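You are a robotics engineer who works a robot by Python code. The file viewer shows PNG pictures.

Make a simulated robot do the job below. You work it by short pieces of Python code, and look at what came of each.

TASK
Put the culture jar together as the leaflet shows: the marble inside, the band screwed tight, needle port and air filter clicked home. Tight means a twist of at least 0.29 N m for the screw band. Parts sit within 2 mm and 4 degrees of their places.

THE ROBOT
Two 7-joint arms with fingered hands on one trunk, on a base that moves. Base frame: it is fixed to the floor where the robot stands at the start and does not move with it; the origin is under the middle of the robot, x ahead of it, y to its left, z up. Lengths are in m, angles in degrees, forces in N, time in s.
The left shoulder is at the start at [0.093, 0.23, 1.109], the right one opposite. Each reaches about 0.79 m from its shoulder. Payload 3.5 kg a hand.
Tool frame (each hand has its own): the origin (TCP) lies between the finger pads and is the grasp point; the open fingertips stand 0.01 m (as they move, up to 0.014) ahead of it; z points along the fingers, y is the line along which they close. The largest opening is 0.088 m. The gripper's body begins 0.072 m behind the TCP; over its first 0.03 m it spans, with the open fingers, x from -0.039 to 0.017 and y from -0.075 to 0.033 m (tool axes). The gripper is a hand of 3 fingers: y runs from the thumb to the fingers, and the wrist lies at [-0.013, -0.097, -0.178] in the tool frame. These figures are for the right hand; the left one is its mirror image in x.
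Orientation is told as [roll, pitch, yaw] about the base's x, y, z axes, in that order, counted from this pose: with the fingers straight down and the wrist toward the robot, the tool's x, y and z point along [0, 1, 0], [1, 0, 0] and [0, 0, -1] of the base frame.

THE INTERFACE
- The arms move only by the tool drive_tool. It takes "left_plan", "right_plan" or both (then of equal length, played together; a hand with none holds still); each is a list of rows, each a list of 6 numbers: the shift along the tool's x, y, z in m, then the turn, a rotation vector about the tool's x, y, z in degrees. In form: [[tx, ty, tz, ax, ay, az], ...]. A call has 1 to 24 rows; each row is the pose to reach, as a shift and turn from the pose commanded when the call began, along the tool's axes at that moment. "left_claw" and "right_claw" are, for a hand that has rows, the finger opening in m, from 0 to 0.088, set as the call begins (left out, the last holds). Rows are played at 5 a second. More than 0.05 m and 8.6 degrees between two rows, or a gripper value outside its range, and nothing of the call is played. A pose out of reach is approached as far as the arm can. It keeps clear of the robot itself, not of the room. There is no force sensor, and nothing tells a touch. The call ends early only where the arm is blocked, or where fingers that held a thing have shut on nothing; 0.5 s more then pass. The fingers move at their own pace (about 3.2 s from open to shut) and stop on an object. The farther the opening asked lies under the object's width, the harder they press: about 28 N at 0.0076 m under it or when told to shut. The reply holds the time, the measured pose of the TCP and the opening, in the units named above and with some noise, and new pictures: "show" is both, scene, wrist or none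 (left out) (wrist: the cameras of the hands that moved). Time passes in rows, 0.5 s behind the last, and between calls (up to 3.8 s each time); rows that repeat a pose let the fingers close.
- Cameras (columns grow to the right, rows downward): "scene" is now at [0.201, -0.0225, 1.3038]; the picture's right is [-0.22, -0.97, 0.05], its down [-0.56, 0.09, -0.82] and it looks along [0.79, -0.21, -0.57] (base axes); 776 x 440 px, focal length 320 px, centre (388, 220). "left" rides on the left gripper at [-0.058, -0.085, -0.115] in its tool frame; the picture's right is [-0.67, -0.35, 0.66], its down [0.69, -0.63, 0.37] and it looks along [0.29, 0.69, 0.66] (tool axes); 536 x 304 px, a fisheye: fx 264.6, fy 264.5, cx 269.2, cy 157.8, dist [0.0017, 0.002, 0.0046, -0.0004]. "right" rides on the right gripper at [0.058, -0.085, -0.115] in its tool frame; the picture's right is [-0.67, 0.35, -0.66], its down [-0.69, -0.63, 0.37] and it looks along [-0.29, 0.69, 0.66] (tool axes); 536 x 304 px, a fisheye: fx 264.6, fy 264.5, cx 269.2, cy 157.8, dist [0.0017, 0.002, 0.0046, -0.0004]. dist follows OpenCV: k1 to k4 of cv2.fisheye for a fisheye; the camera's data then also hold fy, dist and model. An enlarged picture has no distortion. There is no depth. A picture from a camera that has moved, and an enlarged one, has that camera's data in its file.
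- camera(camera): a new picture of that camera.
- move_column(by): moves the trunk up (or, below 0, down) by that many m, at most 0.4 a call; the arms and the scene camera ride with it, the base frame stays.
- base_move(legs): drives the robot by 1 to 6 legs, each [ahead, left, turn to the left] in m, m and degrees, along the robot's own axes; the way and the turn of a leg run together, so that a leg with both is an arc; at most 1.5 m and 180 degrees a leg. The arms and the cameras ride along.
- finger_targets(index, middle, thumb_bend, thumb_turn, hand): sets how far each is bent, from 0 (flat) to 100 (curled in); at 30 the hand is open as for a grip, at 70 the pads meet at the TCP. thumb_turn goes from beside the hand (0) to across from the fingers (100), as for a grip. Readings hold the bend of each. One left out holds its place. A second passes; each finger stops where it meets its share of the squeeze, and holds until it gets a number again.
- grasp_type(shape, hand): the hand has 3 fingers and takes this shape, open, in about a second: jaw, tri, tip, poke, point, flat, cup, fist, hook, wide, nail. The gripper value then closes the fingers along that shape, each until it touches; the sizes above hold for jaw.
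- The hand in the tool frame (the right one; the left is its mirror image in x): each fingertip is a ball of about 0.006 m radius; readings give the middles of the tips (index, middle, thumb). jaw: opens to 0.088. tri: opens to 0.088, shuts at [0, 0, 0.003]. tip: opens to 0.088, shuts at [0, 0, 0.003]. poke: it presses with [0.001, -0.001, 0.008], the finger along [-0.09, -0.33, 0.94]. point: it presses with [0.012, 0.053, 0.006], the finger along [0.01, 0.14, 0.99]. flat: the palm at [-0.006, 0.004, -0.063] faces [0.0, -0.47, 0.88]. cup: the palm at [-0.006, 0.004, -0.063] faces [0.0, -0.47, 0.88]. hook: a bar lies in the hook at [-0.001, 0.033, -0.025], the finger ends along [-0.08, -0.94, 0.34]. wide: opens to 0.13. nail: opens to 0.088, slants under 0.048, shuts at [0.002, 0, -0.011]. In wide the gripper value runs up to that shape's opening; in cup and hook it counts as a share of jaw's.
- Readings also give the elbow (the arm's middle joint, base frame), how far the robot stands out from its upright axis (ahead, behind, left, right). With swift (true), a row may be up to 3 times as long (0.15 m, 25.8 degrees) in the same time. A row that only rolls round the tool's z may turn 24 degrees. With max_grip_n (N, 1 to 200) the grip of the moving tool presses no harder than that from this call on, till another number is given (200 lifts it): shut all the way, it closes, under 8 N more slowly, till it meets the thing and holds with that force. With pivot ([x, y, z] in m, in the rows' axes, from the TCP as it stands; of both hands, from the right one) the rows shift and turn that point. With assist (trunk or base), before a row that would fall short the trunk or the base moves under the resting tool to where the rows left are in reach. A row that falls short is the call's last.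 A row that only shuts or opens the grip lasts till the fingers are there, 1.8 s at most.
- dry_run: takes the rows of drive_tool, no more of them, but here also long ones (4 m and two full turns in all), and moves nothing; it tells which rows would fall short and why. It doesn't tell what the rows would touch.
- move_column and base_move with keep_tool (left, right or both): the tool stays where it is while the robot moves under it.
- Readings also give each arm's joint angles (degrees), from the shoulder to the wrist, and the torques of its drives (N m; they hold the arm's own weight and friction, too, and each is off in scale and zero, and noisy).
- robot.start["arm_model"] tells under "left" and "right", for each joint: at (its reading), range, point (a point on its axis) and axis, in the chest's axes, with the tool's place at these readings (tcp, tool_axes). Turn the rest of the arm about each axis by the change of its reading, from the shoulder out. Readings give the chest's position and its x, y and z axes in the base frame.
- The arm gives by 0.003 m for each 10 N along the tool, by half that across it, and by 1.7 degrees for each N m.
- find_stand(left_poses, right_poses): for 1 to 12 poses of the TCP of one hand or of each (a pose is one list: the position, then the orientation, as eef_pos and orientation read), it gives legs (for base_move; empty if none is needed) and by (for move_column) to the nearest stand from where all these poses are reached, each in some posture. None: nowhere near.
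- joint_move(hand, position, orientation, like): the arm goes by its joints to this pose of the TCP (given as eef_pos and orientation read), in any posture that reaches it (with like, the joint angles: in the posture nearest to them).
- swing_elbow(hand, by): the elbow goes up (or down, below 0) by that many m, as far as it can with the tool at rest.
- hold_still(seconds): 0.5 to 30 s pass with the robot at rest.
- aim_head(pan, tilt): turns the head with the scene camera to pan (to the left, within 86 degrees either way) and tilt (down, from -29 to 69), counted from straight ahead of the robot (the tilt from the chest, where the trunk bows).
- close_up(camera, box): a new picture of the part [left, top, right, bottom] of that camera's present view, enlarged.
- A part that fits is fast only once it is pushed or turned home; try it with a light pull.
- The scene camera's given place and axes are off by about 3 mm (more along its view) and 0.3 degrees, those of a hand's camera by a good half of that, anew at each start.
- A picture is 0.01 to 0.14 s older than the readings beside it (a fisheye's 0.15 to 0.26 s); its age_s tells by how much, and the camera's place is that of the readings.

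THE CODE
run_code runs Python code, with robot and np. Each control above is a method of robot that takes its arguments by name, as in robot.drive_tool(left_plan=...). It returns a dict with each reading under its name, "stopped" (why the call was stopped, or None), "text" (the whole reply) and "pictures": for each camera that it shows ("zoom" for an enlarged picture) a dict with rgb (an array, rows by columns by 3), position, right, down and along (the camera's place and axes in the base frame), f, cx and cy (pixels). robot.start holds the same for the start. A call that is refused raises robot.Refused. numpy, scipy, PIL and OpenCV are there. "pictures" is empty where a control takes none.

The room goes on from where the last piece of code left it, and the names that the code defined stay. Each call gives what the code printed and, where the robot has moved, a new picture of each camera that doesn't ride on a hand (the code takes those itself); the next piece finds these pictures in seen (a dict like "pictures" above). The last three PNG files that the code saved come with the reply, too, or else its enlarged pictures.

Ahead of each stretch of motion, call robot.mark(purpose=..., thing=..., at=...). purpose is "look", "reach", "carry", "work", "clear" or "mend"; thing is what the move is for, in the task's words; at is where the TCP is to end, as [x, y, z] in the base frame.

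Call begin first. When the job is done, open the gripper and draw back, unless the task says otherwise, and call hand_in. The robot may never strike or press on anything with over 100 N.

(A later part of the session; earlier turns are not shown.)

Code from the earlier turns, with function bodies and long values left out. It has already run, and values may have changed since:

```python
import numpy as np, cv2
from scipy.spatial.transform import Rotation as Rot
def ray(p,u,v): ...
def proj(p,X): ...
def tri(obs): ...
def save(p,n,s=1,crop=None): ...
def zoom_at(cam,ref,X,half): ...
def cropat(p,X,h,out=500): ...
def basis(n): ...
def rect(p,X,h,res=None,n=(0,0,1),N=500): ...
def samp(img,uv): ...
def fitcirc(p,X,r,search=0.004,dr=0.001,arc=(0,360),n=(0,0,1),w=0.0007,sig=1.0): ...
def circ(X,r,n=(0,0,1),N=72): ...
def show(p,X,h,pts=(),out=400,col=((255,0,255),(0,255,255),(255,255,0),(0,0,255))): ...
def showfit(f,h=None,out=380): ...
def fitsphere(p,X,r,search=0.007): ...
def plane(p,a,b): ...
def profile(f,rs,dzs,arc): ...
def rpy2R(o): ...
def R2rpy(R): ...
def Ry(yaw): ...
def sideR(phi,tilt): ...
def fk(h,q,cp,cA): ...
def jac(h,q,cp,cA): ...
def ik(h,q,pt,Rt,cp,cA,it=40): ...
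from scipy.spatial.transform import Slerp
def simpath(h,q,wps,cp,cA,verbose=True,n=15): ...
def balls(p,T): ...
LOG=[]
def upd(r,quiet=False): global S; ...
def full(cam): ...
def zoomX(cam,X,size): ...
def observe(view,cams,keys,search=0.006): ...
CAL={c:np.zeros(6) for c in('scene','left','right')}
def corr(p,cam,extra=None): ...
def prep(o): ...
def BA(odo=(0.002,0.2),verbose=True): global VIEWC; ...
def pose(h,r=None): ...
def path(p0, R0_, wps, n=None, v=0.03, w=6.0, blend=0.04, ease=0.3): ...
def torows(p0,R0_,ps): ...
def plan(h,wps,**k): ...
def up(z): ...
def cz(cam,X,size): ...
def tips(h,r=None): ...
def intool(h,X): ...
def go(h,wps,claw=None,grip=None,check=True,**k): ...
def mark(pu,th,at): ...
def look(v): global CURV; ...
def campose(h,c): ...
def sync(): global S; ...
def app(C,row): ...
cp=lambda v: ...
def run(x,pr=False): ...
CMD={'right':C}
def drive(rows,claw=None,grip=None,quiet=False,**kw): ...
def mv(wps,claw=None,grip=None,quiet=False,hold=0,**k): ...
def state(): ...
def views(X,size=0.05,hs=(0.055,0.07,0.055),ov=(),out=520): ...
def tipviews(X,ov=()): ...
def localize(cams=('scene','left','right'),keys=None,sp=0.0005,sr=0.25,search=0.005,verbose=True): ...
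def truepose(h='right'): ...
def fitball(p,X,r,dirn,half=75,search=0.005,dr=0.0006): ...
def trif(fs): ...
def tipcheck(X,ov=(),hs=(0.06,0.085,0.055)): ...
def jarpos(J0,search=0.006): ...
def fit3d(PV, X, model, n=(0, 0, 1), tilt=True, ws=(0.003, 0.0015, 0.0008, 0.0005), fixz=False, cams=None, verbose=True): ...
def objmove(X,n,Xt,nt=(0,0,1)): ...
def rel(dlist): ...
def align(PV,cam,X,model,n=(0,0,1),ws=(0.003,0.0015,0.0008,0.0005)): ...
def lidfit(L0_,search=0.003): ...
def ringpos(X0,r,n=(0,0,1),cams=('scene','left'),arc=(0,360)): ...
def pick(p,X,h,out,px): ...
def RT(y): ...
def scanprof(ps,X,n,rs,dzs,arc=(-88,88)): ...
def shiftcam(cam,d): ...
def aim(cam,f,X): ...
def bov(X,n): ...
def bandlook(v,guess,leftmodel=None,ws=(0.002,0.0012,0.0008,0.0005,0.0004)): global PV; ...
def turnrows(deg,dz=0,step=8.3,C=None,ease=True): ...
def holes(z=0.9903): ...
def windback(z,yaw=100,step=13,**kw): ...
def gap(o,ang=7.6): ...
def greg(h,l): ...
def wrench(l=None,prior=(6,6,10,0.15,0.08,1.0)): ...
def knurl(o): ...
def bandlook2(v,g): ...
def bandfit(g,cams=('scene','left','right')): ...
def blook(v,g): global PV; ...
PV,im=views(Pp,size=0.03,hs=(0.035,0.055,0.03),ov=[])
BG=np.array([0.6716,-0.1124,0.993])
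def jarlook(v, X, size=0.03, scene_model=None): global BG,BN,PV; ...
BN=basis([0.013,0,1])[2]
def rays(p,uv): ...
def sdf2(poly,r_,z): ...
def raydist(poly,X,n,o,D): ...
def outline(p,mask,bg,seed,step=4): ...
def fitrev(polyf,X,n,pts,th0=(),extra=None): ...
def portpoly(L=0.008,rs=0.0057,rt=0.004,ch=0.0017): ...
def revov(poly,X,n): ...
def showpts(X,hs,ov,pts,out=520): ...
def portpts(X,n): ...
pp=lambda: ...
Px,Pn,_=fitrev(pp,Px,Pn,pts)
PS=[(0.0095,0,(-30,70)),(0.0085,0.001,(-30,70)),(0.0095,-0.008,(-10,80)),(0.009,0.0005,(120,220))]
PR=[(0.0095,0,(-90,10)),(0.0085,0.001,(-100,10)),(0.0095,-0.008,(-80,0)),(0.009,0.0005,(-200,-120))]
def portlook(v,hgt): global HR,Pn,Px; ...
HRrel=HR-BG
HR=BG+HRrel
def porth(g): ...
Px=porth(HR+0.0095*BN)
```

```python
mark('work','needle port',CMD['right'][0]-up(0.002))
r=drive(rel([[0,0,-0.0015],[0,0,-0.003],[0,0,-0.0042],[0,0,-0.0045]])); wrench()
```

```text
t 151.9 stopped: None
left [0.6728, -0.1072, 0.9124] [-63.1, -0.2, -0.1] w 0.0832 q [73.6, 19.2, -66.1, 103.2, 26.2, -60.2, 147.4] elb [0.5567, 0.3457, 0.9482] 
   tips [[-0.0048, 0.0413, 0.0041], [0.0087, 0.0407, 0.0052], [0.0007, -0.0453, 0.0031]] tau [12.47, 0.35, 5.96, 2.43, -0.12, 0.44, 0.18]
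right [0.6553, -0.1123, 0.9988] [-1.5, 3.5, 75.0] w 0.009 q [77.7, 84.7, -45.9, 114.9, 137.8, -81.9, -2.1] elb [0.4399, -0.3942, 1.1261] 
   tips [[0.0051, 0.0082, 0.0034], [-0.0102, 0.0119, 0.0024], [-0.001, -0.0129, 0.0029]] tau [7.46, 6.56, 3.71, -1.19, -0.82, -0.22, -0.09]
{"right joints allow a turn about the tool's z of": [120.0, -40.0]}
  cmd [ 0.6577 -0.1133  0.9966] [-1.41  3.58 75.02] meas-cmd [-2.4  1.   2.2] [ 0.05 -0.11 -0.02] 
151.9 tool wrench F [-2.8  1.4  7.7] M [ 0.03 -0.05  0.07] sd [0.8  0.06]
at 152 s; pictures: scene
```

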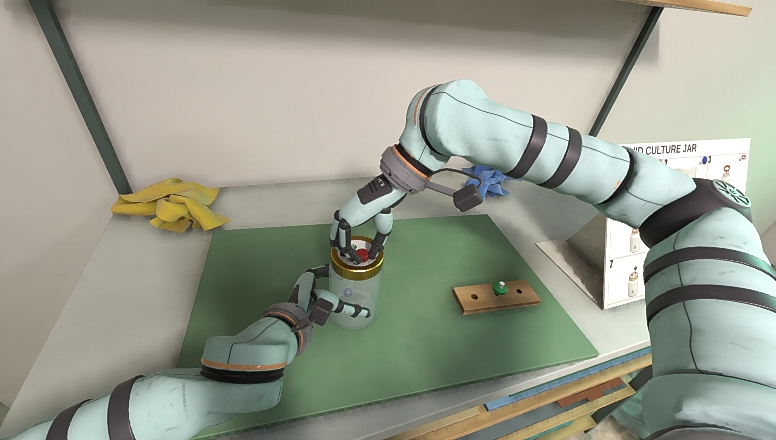

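```python
jarlook('44',HR+up(0.006),0.024); HR=BG+HRrel
def porth(g):
    out={}
    for c,m in(('scene',PS),('right',PR)):
        X,n=fit3d(PV,g,m,n=BN,cams=(c,),tilt=False,fixz=True,ws=(0.001,0.0006,0.0004),verbose=False); out[c]=fit3d(PV,X,m,n=BN,cams=(c,),fixz=True,ws=(0.0004,0.0003))
        o_,d=ray(PV[c],*proj(PV[c],out[c][0])[0]); t=(HR-o_)[:2]@d[:2]/(d[:2]@d[:2]); print(c,'head-hole at closest approach',((o_+t*d-HR)*1e3).round(2))
porth(HR+0.0087*BN)
save(np.hstack([show(PV[c],HR+up(0.006),h,[circ(HR+0.008*BN,0.0095,BN,36),circ(HR,0.0095,BN,36)],520) for c,h in zip(CAL,(0.024,0.028,0.024))]),'a.png'); save(PV['left'],'b.png',2)
```

```text
settled [ 0.6554 -0.1122  1.0003] [-1.41  3.4  74.91] meas-cmd [-2.3  1.1  3.7]
every row is in reach
left fingertips at the last pose, as now bent (base frame): [[0.714, -0.113, 0.916], [0.712, -0.107, 0.903], [0.627, -0.109, 0.912]]
right fingertips at the last pose, as now bent (base frame): [[0.653, -0.104, 0.993], [0.669, -0.104, 0.993], [0.653, -0.125, 0.994]]
fit [ 0.671  -0.1124  0.9929] tilt [ 0.36 -0.11] {'scene': [0.82, 1.0, 1.0, 1.0]}
fit [ 0.672  -0.1134  0.9931] tilt [ 0.27 -0.03] {'left': [0.79, 0.98, 0.93, 0.83]}
fit [ 0.6713 -0.1122  0.9932] tilt [ 0.41 -0.29] {'right': [0.69, 0.93, 1.0, 0.71]}
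fit [ 0.6602 -0.1137  0.9998] tilt [ 0.71 -0.36] {'scene': [0.97, 1.0, 0.8, 1.0]}
scene head-hole at closest approach [0.09 0.16 9.68]
fit [ 0.6599 -0.1131  0.9998] tilt [ 0.76 -1.29] {'right': [0.88, 0.86, 0.93, 0.96]}
right head-hole at closest approach [ 0.12 -0.17  9.56]
at 152 s; pictures: scene, c.png, a.png, b.png
```

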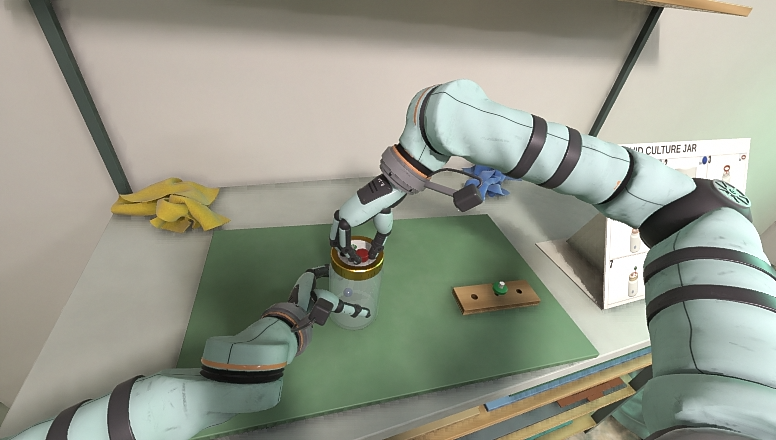

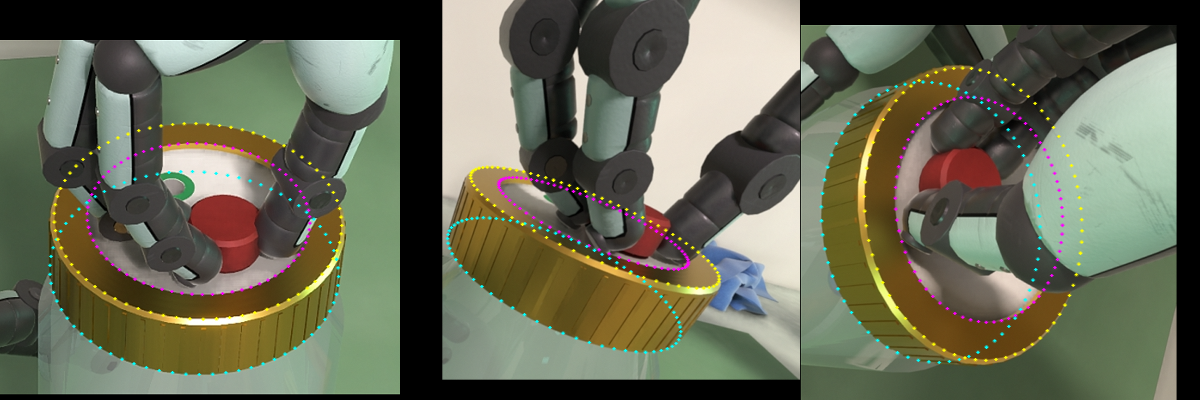

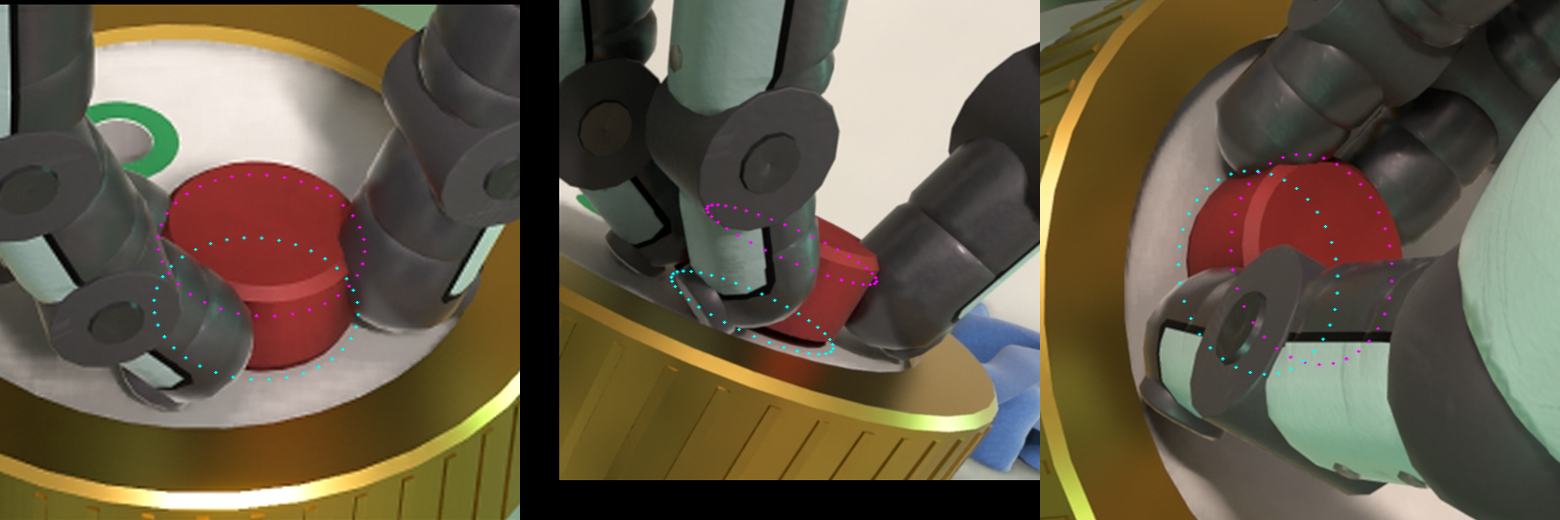

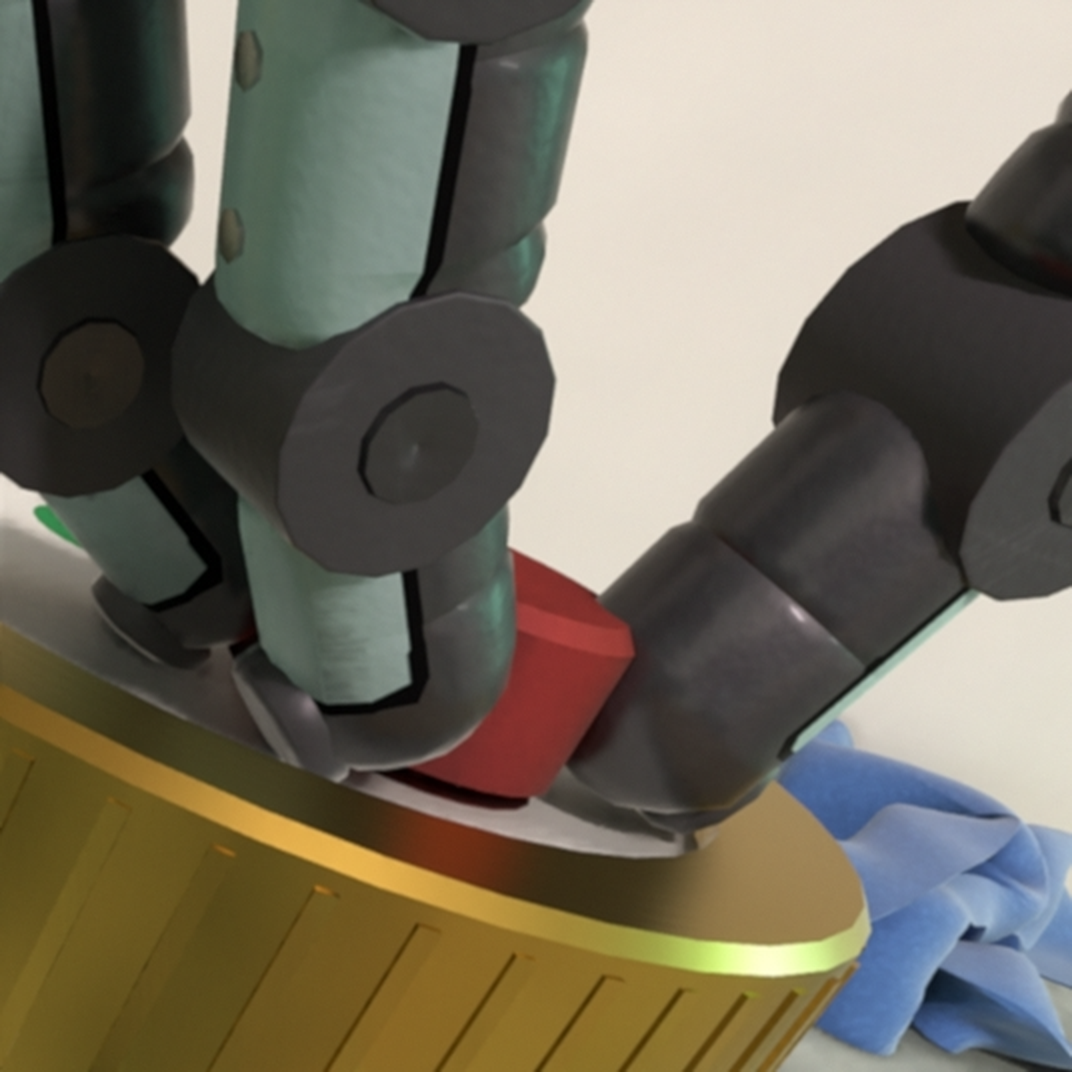

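```python
r=drive(rel([[0,0,0.0015],[0,0,0.003],[0,0,0.004],[0,0,0.010],[0,0,0.0175]]),claw=0.026,quiet=True); print(S['right_width'])
C=CMD['right']; OFF=np.array([-0.002,0.001,0.0005]); TIP=np.array([0.005,0.0068,0.008])
T=HR+up(0.0105+0.005)-C[1]@TIP-OFF; mark('work','needle port',T-up(0.006))
r=mv([(T,C[1])],n=4,claw=0.0,grip=200,hold=2)
```

```text
cmd [ 0.6577 -0.1133  1.0141] [-1.41  3.58 75.02] meas-cmd [-2.4 -0.2 -0.2] [-0.12  0.04 -0.12] 
0.0277
t 155.0 stopped: None
left [0.6734, -0.1054, 0.9134] [-63.1, -0.1, -0.1] w 0.0828 q [73.6, 19.3, -66.0, 103.4, 26.4, -60.3, 147.4] elb [0.5567, 0.3457, 0.9482] 
   tips [[-0.0048, 0.0413, 0.0041], [0.0087, 0.0407, 0.0052], [0.0007, -0.0453, 0.0031]] tau [12.11, 0.58, 5.32, 2.0, -0.02, 0.24, 0.09]
right [0.6638, -0.1207, 1.0152] [-1.4, 3.7, 74.9] w 0.0 q [79.6, 84.7, -45.6, 111.8, 140.9, -85.4, -2.4] elb [0.4435, -0.3949, 1.132] 
   tips [[0.0055, 0.0021, 0.0035], [-0.009, 0.0019, 0.0032], [0.0, -0.007, 0.0033]] tau [11.1, 6.39, 5.69, -1.39, 0.14, 0.26, 0.02]
{"right joints allow a turn about the tool's z of": [160.0, -30.0]}
  cmd [ 0.6642 -0.1217  1.0146] [-1.41  3.58 75.02] meas-cmd [-0.4  1.   0.6] [-0.12  0.04 -0.12]
at 155 s; pictures: scene
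```

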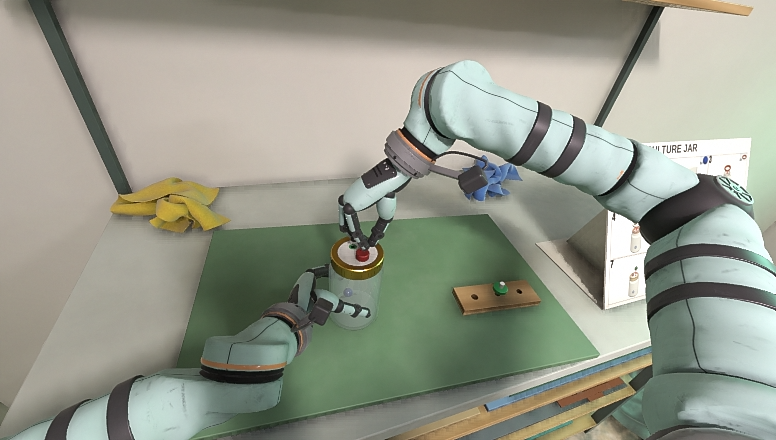

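```python
jarlook('45',HR+up(0.01),0.026); HR=BG+HRrel; porth(HR+0.0095*BN)
tp=truepose(); ti=tp[0]+tp[1]@np.array([0.005,0.006,0.002]); fs=[]
for c in CAL:
    f=fitball(PV[c],ti,0.0057,tp[1]@([0.6,-0.3,0.8] if c!='right' else [0.8,0,0.6]),half=60,search=0.002,dr=0.0002); fs.append(f); print(c,f['r'],f['frac'])
print('index by model',((ti-HR)*1e3).round(1),'by fit',((trif(fs)[0]-HR)*1e3).round(1),trif(fs)[1])
axis=np.array([HR+BN*z for z in np.arange(0.0105,0.025,0.001)])
save(np.hstack([show(PV[c],HR+up(0.012),h,[axis]+balls(PV[c],[ti]),520) for c,h in zip(CAL,(0.026,0.03,0.026))]),'a.png'); save(PV['left'],'b.png',2)
```

```text
settled [ 0.6634 -0.119   1.0149] [-1.41  3.53 74.88] meas-cmd [-0.8  2.7  0.3]
every row is in reach
left fingertips at the last pose, as now bent (base frame): [[0.714, -0.113, 0.916], [0.712, -0.107, 0.903], [0.627, -0.109, 0.912]]
right fingertips at the last pose, as now bent (base frame): [[0.658, -0.117, 1.011], [0.672, -0.121, 1.012], [0.661, -0.128, 1.012]]
fit [ 0.6717 -0.1124  0.9931] tilt [ 0.79 -0.09] {'scene': [0.83, 1.0, 1.0, 1.0]}
fit [ 0.6728 -0.1135  0.9935] tilt [0.73 0.03] {'left': [0.88, 1.0, 0.96, 0.94]}
fit [ 0.6722 -0.11    0.9924] tilt [ 1.05 -0.66] {'right': [0.87, 1.0, 0.96, 0.73]}
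fit [ 0.66   -0.1136  1.0008] tilt [0.94 0.06] {'scene': [1.0, 1.0, 1.0, 0.97]}
scene head-hole at closest approach [-0.03 -0.06  9.67]
fit [ 0.66   -0.1135  1.0008] tilt [ 0.92 -0.37] {'right': [1.0, 1.0, 1.0, 0.89]}
right head-hole at closest approach [ 0.11 -0.12  9.57]
scene 0.005891370987181155 0.825
left 0.005544641492476844 0.55
right 0.006112351320865825 0.8
index by model [-0.3 -1.1 21.8] by fit [-0.2 -2.9 20.3] [0.0004, 0.0002, 0.0003]
at 155 s; pictures: scene, c.png, a.png, b.png
```

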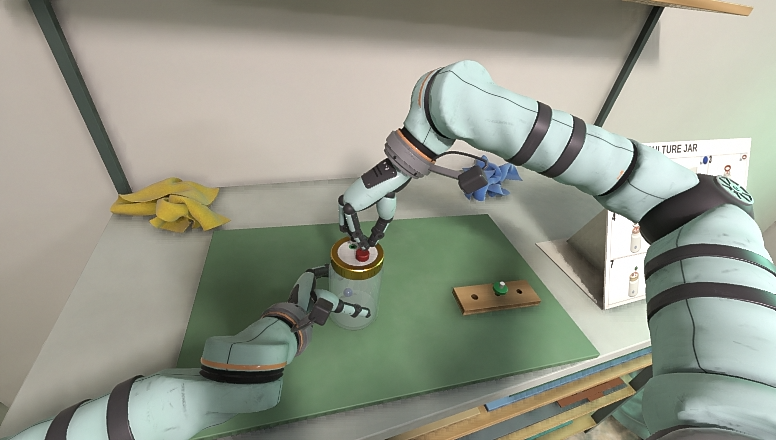

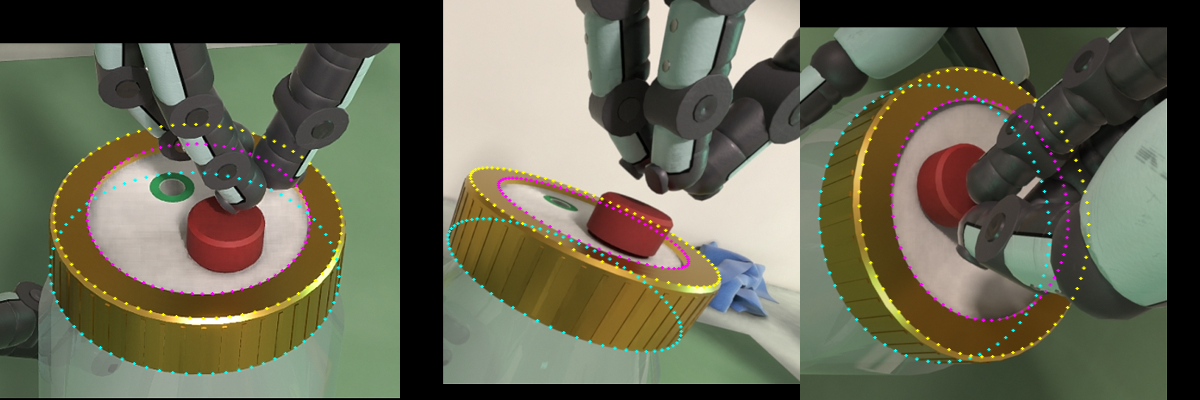

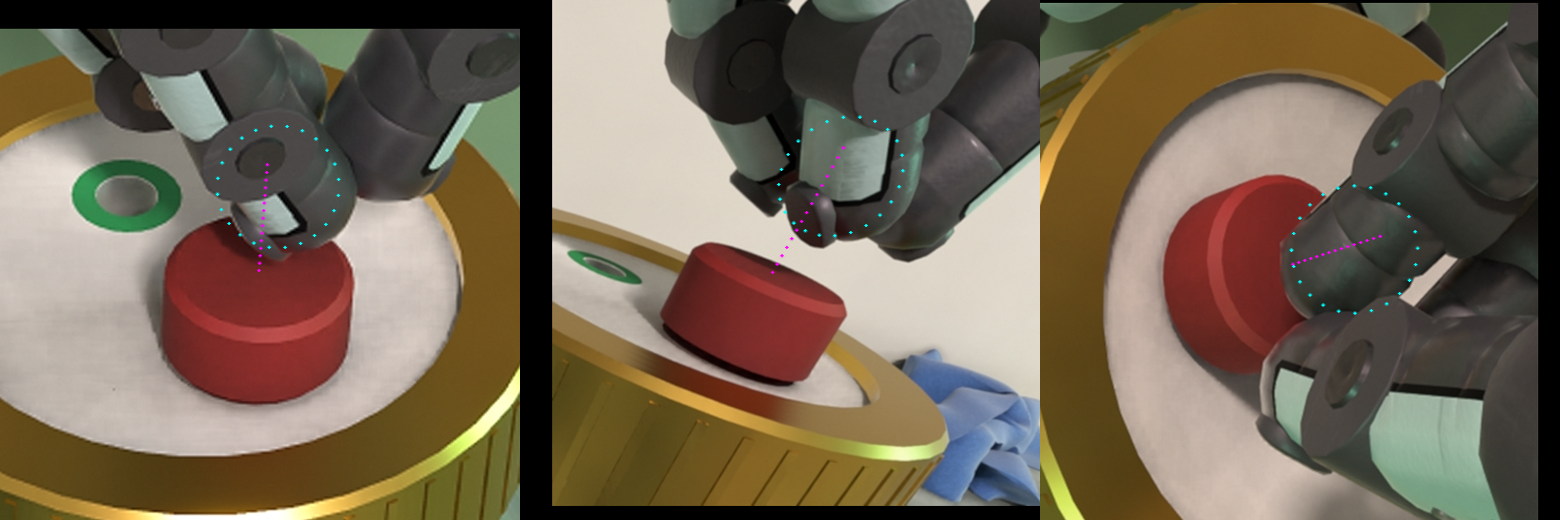

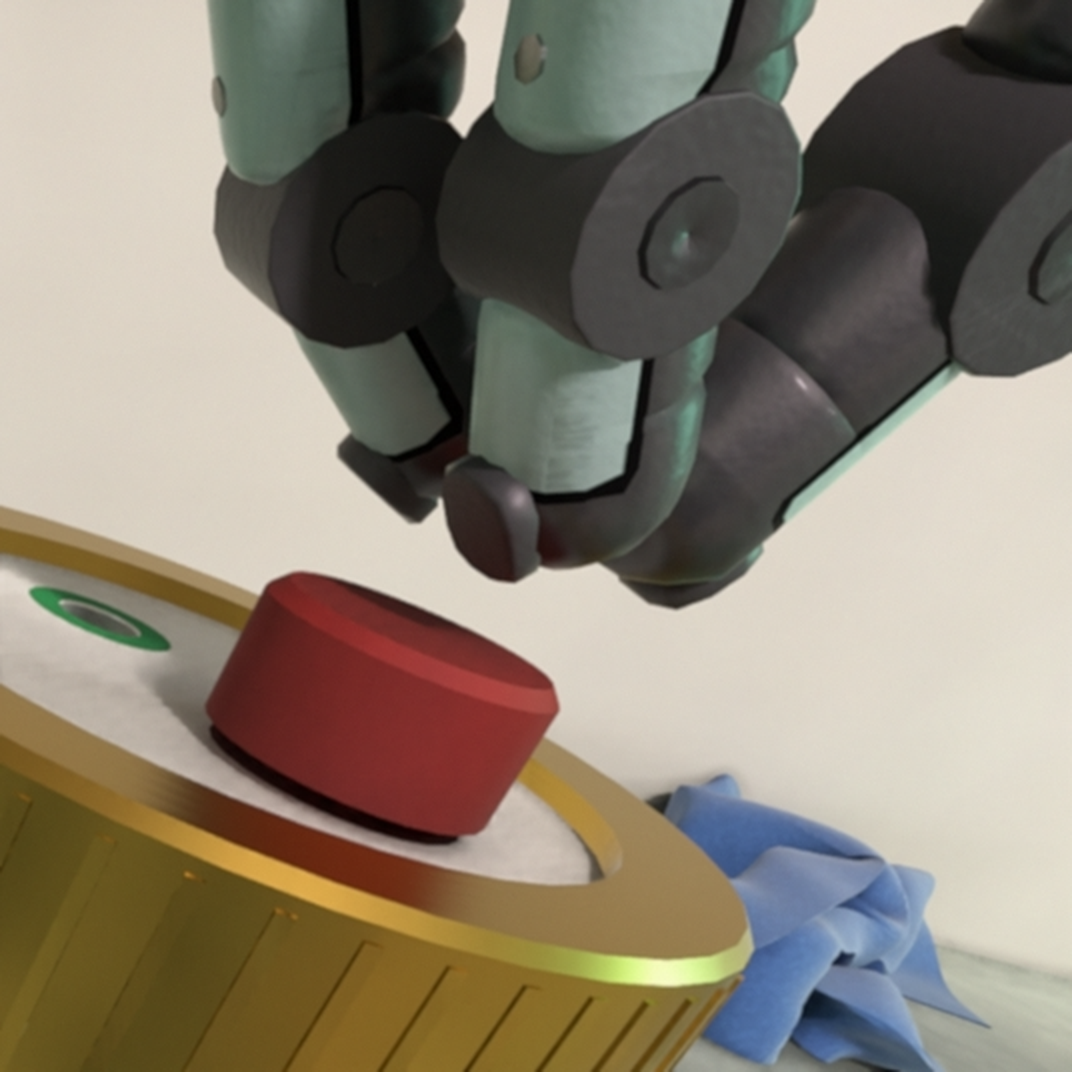

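```python
print(CMD['right']); print(state())
```

```text
(array([ 0.6642, -0.1217,  1.0146]), array([[-0.9661,  0.2579,  0.0076],
       [ 0.2569,  0.9641, -0.0666],
       [-0.0245, -0.0624, -0.9978]]))
settled [ 0.6634 -0.119   1.0149] [-1.41  3.53 74.88] meas-cmd [-0.8  2.7  0.3]
every row is in reach
left fingertips at the last pose, as now bent (base frame): [[0.714, -0.113, 0.916], [0.712, -0.107, 0.903], [0.627, -0.109, 0.912]]
right fingertips at the last pose, as now bent (base frame): [[0.658, -0.117, 1.011], [0.672, -0.121, 1.012], [0.661, -0.128, 1.012]]
None
at 155 s; pictures: scene
```

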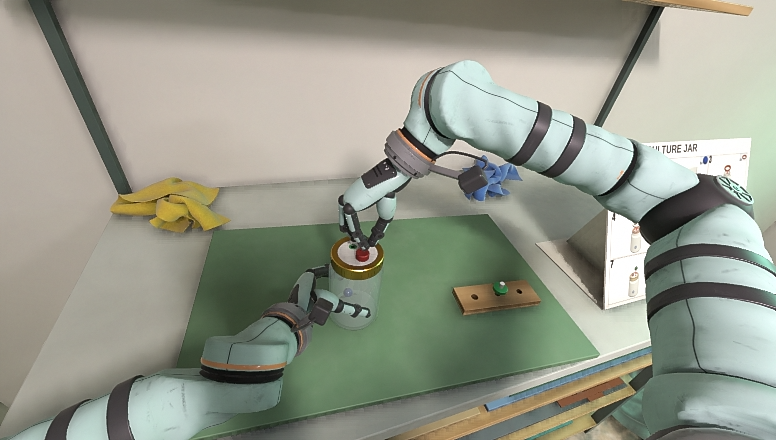

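```python
jarlook('46',HR+0.01*BN,0.03)
ov=[show(PV[c],HR+0.01*BN,0.025,[],500) for c in CAL]; save(np.hstack(ov),'a.png')
porth(HR+0.0096*BN); wrench(); print(S['text'] if 'text' in S else S)
```

```text
settled [ 0.6634 -0.119   1.0149] [-1.41  3.53 74.88] meas-cmd [-0.8  2.7  0.3]
every row is in reach
left fingertips at the last pose, as now bent (base frame): [[0.714, -0.113, 0.916], [0.712, -0.107, 0.903], [0.627, -0.109, 0.912]]
right fingertips at the last pose, as now bent (base frame): [[0.658, -0.117, 1.011], [0.672, -0.121, 1.012], [0.661, -0.128, 1.012]]
fit [ 0.6717 -0.1125  0.9931] tilt [ 0.83 -0.13] {'scene': [0.88, 1.0, 1.0, 1.0]}
fit [ 0.6728 -0.1135  0.9935] tilt [0.74 0.05] {'left': [0.87, 1.0, 0.94, 0.95]}
fit [ 0.6721 -0.1102  0.9929] tilt [ 0.9  -0.59] {'right': [0.89, 1.0, 0.96, 0.74]}
fit [ 0.6599 -0.1136  1.0009] tilt [ 0.91 -0.02] {'scene': [1.0, 1.0, 1.0, 1.0]}
scene head-hole at closest approach [-0.05 -0.09  9.7 ]
fit [ 0.6598 -0.1136  1.0009] tilt [ 0.87 -0.02] {'right': [0.97, 1.0, 1.0, 0.89]}
right head-hole at closest approach [ 0.06 -0.08  9.33]
155.0 tool wrench F [-0.1  0.  -0.2] M [0.02 0.01 0.  ] sd [0.79 0.06]
clock: 155.0
left_eef_pos: [0.6734, -0.1054, 0.9134]
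left_orientation: [-63.1, -0.1, -0.1]
left_width: 0.0828
left_shape: wide
left_bend: [38.0, 39.0, 33.0, 98.0]
left_fingertips: [[-0.0048, 0.0413, 0.0041], [0.0087, 0.0407, 0.0052], [0.0007, -0.0453, 0.0031]]
left_joint angles: [73.6, 19.3, -66.0, 103.4, 26.4, -60.3, 147.4]
left_joint torques: [12.11, 0.58, 5.32, 2.0, -0.02, 0.24, 0.09]
left_elbow: [0.5567, 0.3457, 0.9482]
right_eef_pos: [0.6638, -0.1207, 1.0152]
right_orientation: [-1.4, 3.7, 74.9]
right_width: 0.0
right_shape: jaw
right_bend: [70.0, 71.0, 70.0, 100.0]
right_fingertips: [[0.0055, 0.0021, 0.0035], [-0.009, 0.0019, 0.0032], [0.0, -0.007, 0.0033]]
right_joint angles: [79.6, 84.7, -45.6, 111.8, 140.9, -85.4, -2.4]
right_joint torques: [11.1, 6.39, 5.69, -1.39, 0.14, 0.26, 0.02]
right_elbow: [0.4435, -0.3949, 1.132]
right joints allow a turn about the tool's z of: [160.0, -30.0]
trunk travel left (down, up): [-0.166, 0.288]
robot x, y, heading: [0.1909, 0.0998, 0.4]
stands out: [0.539, 0.26, 0.315, 0.563]
chest position: [0.2329, 0.098, 1.0857]
chest axes: [[0.9753, 0.004, -0.221], [-0.0038, 1.0, 0.0013], [0.221, -0.0005, 0.9753]]
head pan, tilt: [-32.0, 25.9]
at 155 s; pictures: scene, c.png, a.png
```

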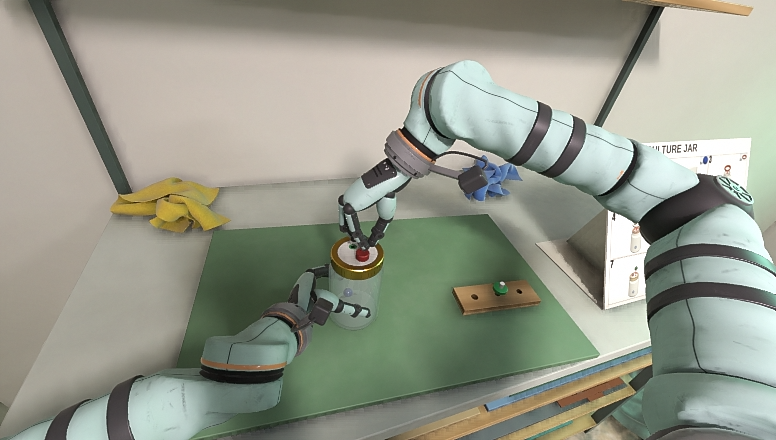

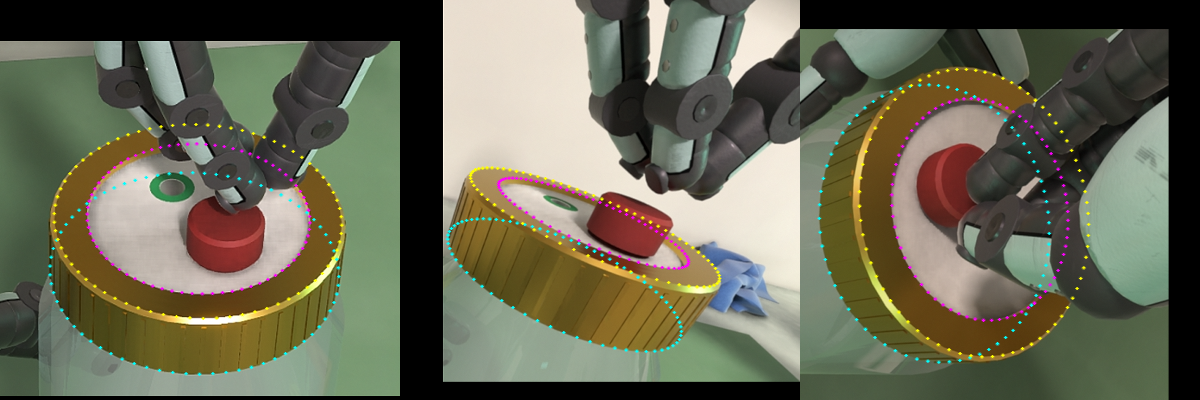

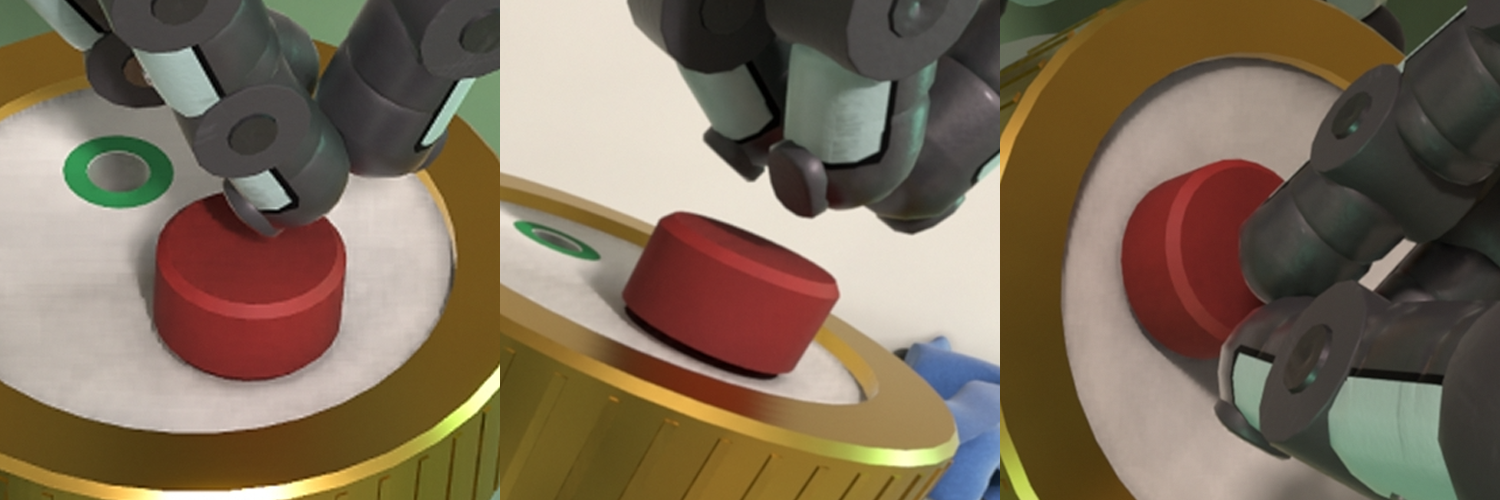

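```python
C=CMD['right']
mark('work','needle port',list(C[0]+np.array([0,0.001,-0.011])))
r=drive(rel([[0,0.001,-0.002],[0,0.001,-0.0045],[0,0.001,-0.007],[0,0.001,-0.009],[0,0.001,-0.011]]),quiet=True)
wrench(); print(S['right_bend'],S['right_fingertips'])
jarlook('47',HR+0.01*BN,0.03); HR=BG+HRrel
ov=[show(PV[c],HR+0.01*BN,0.025,[],500) for c in CAL]; save(np.hstack(ov),'a.png')
porth(HR+0.0088*BN)
```

```text
cmd [ 0.6642 -0.1207  1.0036] [-1.41  3.58 75.02] meas-cmd [-3.3  2.2  4.6] [ 0.01  0.11 -0.13] 
156.3 tool wrench F [-4.   1.4  9.4] M [ 0.1  -0.03  0.04] sd [0.79 0.06]
[71.0, 72.0, 69.0, 100.0] [[0.0048, 0.0001, 0.003], [-0.0093, -0.0004, 0.0031], [-0.0013, -0.0064, 0.0018]]
settled [ 0.6614 -0.1183  1.0085] [-1.25  3.39 74.81] meas-cmd [-2.8  2.4  4.9]
every row is in reach
left fingertips at the last pose, as now bent (base frame): [[0.714, -0.113, 0.916], [0.712, -0.107, 0.903], [0.627, -0.109, 0.911]]
right fingertips at the last pose, as now bent (base frame): [[0.658, -0.119, 1.001], [0.671, -0.122, 1.001], [0.662, -0.126, 1.002]]
fit [ 0.6706 -0.1123  0.9922] tilt [ 0.1  -0.04] {'scene': [0.84, 1.0, 1.0, 1.0]}
fit [ 0.6716 -0.1133  0.993 ] tilt [0.1  0.12] {'left': [0.97, 1.0, 0.96, 0.97]}
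fit [ 0.6706 -0.1121  0.9932] tilt [ 0.15 -0.59] {'right': [0.79, 0.96, 1.0, 0.82]}
fit [ 0.6581 -0.113   0.9992] tilt [0.11 0.17] {'scene': [1.0, 1.0, 1.0, 0.44]}
scene head-hole at closest approach [-0.05 -0.08  8.14]
fit [ 0.6582 -0.1136  0.9992] tilt [-0.07 -0.21] {'right': [1.0, 1.0, 1.0, 0.7]}
right head-hole at closest approach [-0.05  0.06  8.  ]
at 156 s; pictures: scene, c.png, a.png
```

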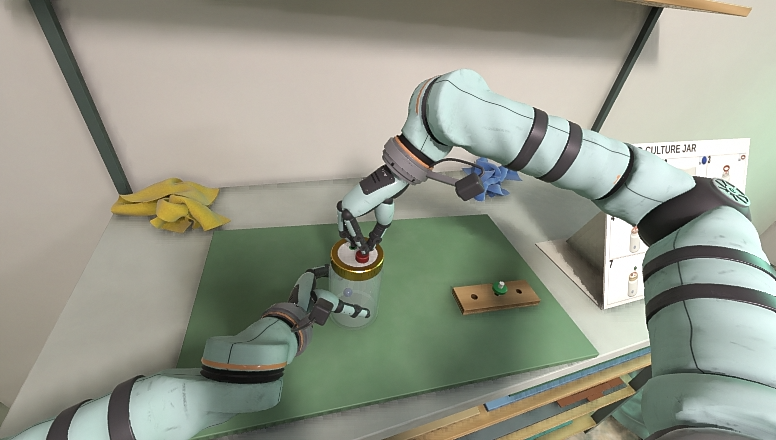

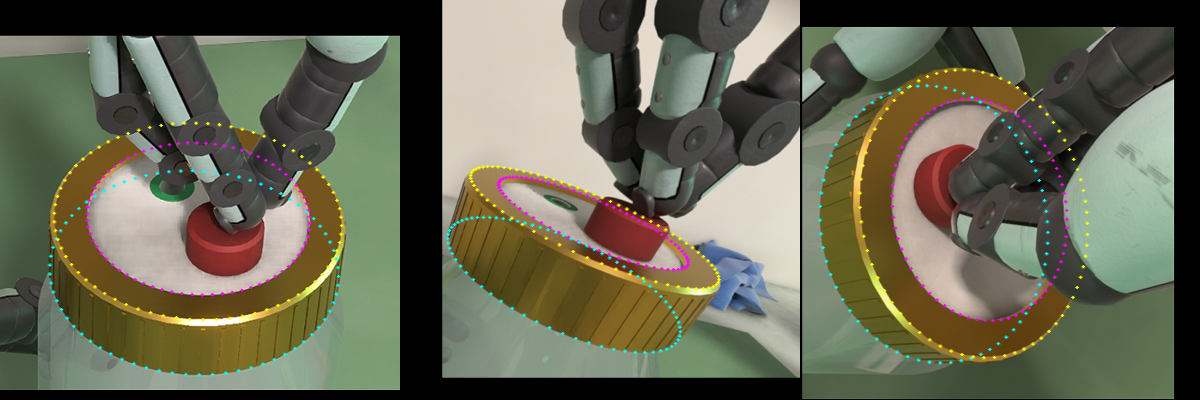

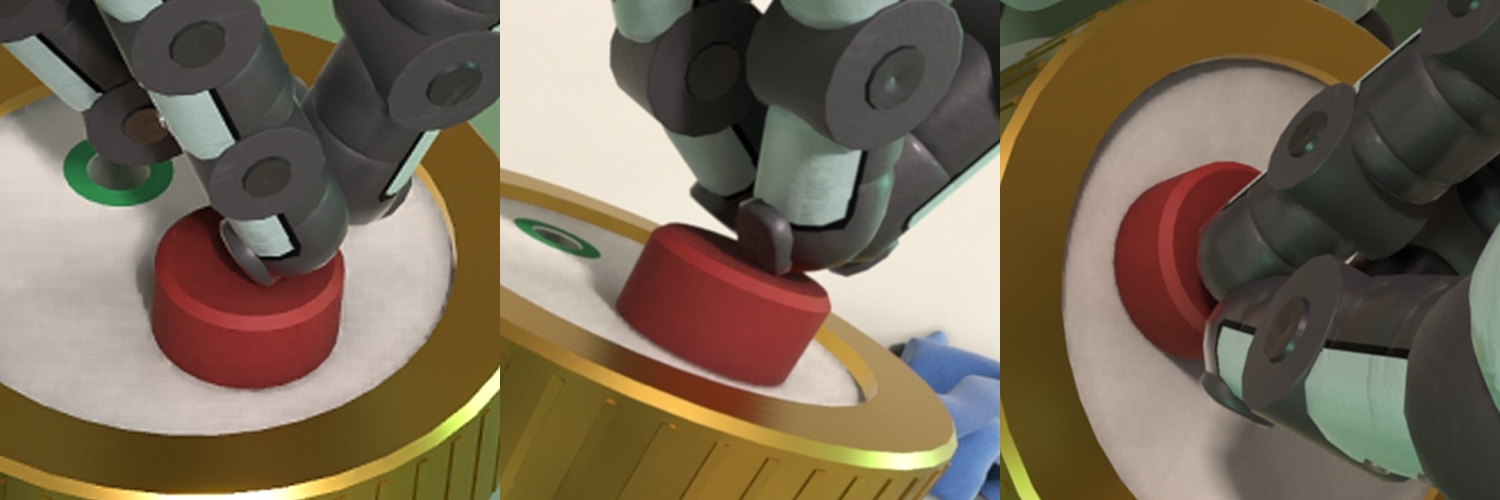

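```python
for l in LOG[-14:]:
    if 'cmd' in l: print(l['clock'],l['cmd'][0],R2rpy(l['cmd'][1]).round(1),l['right_eef_pos'],l['right_width'],l['right_fingertips'])
print(HR,BG,BN,HRrel)
print(truepose())
```

```text
131.2 [ 0.6729 -0.1122  0.9844] [ 0.  0. 86.] [0.6713, -0.11, 0.9863] 0.0734 [[0.0073, 0.0403, 0.0053], [-0.0079, 0.0362, 0.0039], [-0.0056, -0.0413, 0.0018]]
132.0 [ 0.6728 -0.112   0.9856] [ 0.  0. 94.] [0.6717, -0.1092, 0.9855] 0.0724 [[0.005, 0.04, 0.0043], [-0.0094, 0.0367, 0.0026], [0.0019, -0.0431, 0.0027]]
133.5 [ 0.6728 -0.112   0.9856] [ 0.  0. 94.] [0.6712, -0.1105, 0.9846] 0.0804 [[0.0055, 0.0486, 0.002], [-0.0089, 0.0502, 0.004], [0.0019, -0.05, 0.0009]]
134.9 [ 0.6728 -0.112   1.0206] [ 0.  0. 94.] [0.6715, -0.1106, 1.0207] 0.0803 [[0.0055, 0.0486, 0.002], [-0.0089, 0.0502, 0.004], [0.0019, -0.05, 0.0009]]
139.5 [ 0.5955 -0.3076  0.9055] [ 0.  -1.5 15. ] [0.5934, -0.3053, 0.9054] 0.0329 [[0.0041, 0.0223, 0.0033], [-0.0088, 0.0216, 0.0029], [0.0009, -0.0233, 0.0021]]
140.8 [ 0.5957 -0.3083  0.8835] [ 0.  -1.5 15. ] [0.5929, -0.3057, 0.8867] 0.033 [[0.0041, 0.0223, 0.0033], [-0.0088, 0.0216, 0.0029], [0.0009, -0.0233, 0.0021]]
143.2 [ 0.5957 -0.3083  0.8835] [ 0.  -1.5 15. ] [0.5927, -0.3052, 0.887] 0.009 [[0.0051, 0.0082, 0.0034], [-0.0101, 0.0117, 0.0048], [-0.0005, -0.0122, 0.0027]]
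148.0 [ 0.659  -0.1142  1.0219] [-0.  -1.5 75. ] [0.6571, -0.113, 1.0215] 0.0089 [[0.0051, 0.0082, 0.0034], [-0.0085, 0.0116, 0.0027], [0.0004, -0.0147, 0.0039]]
149.3 [ 0.6584 -0.1137  1.0118] [-1.4  3.6 75. ] [0.6562, -0.1123, 1.0119] 0.0081 [[0.0051, 0.0082, 0.0034], [-0.0085, 0.0116, 0.0027], [-0.0006, -0.0137, 0.0037]]
150.6 [ 0.6577 -0.1133  1.0011] [-1.4  3.6 75. ] [0.656, -0.112, 1.001] 0.0081 [[0.0051, 0.0082, 0.0034], [-0.0085, 0.0116, 0.0027], [-0.0006, -0.0137, 0.0037]]
151.9 [ 0.6577 -0.1133  0.9966] [-1.4  3.6 75. ] [0.6553, -0.1123, 0.9988] 0.009 [[0.0051, 0.0082, 0.0034], [-0.0102, 0.0119, 0.0024], [-0.001, -0.0129, 0.0029]]
153.4 [ 0.6577 -0.1133  1.0141] [-1.4  3.6 75. ] [0.6553, -0.1135, 1.0139] 0.0277 [[0.0045, 0.0196, 0.0032], [-0.0102, 0.019, 0.003], [0.0008, -0.0194, 0.0018]]
155.0 [ 0.6642 -0.1217  1.0146] [-1.4  3.6 75. ] [0.6638, -0.1207, 1.0152] 0.0 [[0.0055, 0.0021, 0.0035], [-0.009, 0.0019, 0.0032], [0.0, -0.007, 0.0033]]
156.3 [ 0.6642 -0.1207  1.0036] [-1.4  3.6 75. ] [0.6609, -0.1185, 1.0082] 0.0 [[0.0048, 0.0001, 0.003], [-0.0093, -0.0004, 0.0031], [-0.0013, -0.0064, 0.0018]]
[ 0.6588 -0.1133  0.9904] [ 0.6706 -0.1123  0.9922] [ 0.0017 -0.0008  1.    ] [-0.0118 -0.001  -0.0018]
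(array([ 0.6614, -0.1185,  1.0075]), array([[-0.9652,  0.2615,  0.0056],
       [ 0.2607,  0.9634, -0.0627],
       [-0.0218, -0.0591, -0.998 ]]))
at 156 s; pictures: none, as the robot has not moved
```

```python
C=CMD['right']; R75=Ry(75)
tgt=np.array([0.6574,-0.1136,1.0012])
mark('reach','needle port',list(tgt))
def sl(a,b,s): return Slerp([0,1],Rot.from_matrix([a,b]))(s).as_matrix()
ps=[(C[0]+[0,0,0.007],C[1]),(C[0]+[-0.0005,0.0005,0.0105],sl(C[1],R75,0.2)),
    (np.array([0.6615,-0.118,1.0148]),sl(C[1],R75,0.5)),(np.array([0.659,-0.1153,1.0145]),sl(C[1],R75,0.8)),
    (np.array([0.6576,-0.1138,1.0132]),R75),(np.array([0.6574,-0.1136,1.011]),R75),(np.array([0.6574,-0.1136,1.008]),R75),(np.array([0.6574,-0.1136,1.0045]),R75),(tgt,R75)]
rows=torows(*C,ps); print(robot.dry_run(right_plan=rows)['text'])
r=drive(rows,claw=0.025,quiet=True); wrench(); print(S['right_bend'],S['right_fingertips'],S['right_width'])
jarlook('48',HR+0.01*BN,0.03); HR=BG+HRrel
ov=[show(PV[c],HR+0.01*BN,0.03,[],500) for c in CAL]; save(np.hstack(ov),'a.png')
porth(HR+0.0082*BN)
```

```text
every row is in reach
right fingertips at the last pose, as now bent (base frame): [[0.651, -0.111, 0.998], [0.664, -0.115, 0.998], [0.655, -0.119, 0.999]]
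  cmd [ 0.6574 -0.1136  1.0012] [ 0.  0. 75.] meas-cmd [-2.6  2.1  0.4] [-0.03 -0.1   0.  ] 
158.4 tool wrench F [-0.4 -0.2  1.6] M [ 0.    0.03 -0.02] sd [0.81 0.06]
[59.0, 59.0, 57.0, 100.0] [[0.0049, 0.0192, 0.0035], [-0.0093, 0.0187, 0.0032], [-0.0001, -0.0201, 0.0019]] 0.0269
settled [ 0.6541 -0.112   1.0028] [-0.05 -0.04 74.96] meas-cmd [-3.3  1.6  1.6]
every row is in reach
left fingertips at the last pose, as now bent (base frame): [[0.714, -0.113, 0.916], [0.712, -0.107, 0.903], [0.627, -0.109, 0.912]]
right fingertips at the last pose, as now bent (base frame): [[0.656, -0.093, 0.998], [0.669, -0.098, 0.998], [0.65, -0.132, 0.999]]
fit [ 0.6715 -0.1124  0.9931] tilt [ 0.61 -0.16] {'scene': [0.82, 1.0, 1.0, 1.0]}
fit [ 0.6726 -0.1134  0.9933] tilt [0.58 0.03] {'left': [0.84, 0.98, 0.94, 0.9]}
fit [ 0.6703 -0.1111  0.9925] tilt [ 0.46 -0.94] {'right': [0.69, 1.0, 1.0, 0.71]}
fit [ 0.6597 -0.1134  0.9995] tilt [0.84 0.02] {'scene': [1.0, 1.0, 1.0, 1.0]}
scene head-hole at closest approach [0.   0.01 8.26]
fit [ 0.6594 -0.1136  0.9995] tilt [0.93 0.02] {'right': [1.0, 0.97, 1.0, 1.0]}
right head-hole at closest approach [ 0.03 -0.04  7.77]
at 158 s; pictures: scene, c.png, a.png
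```

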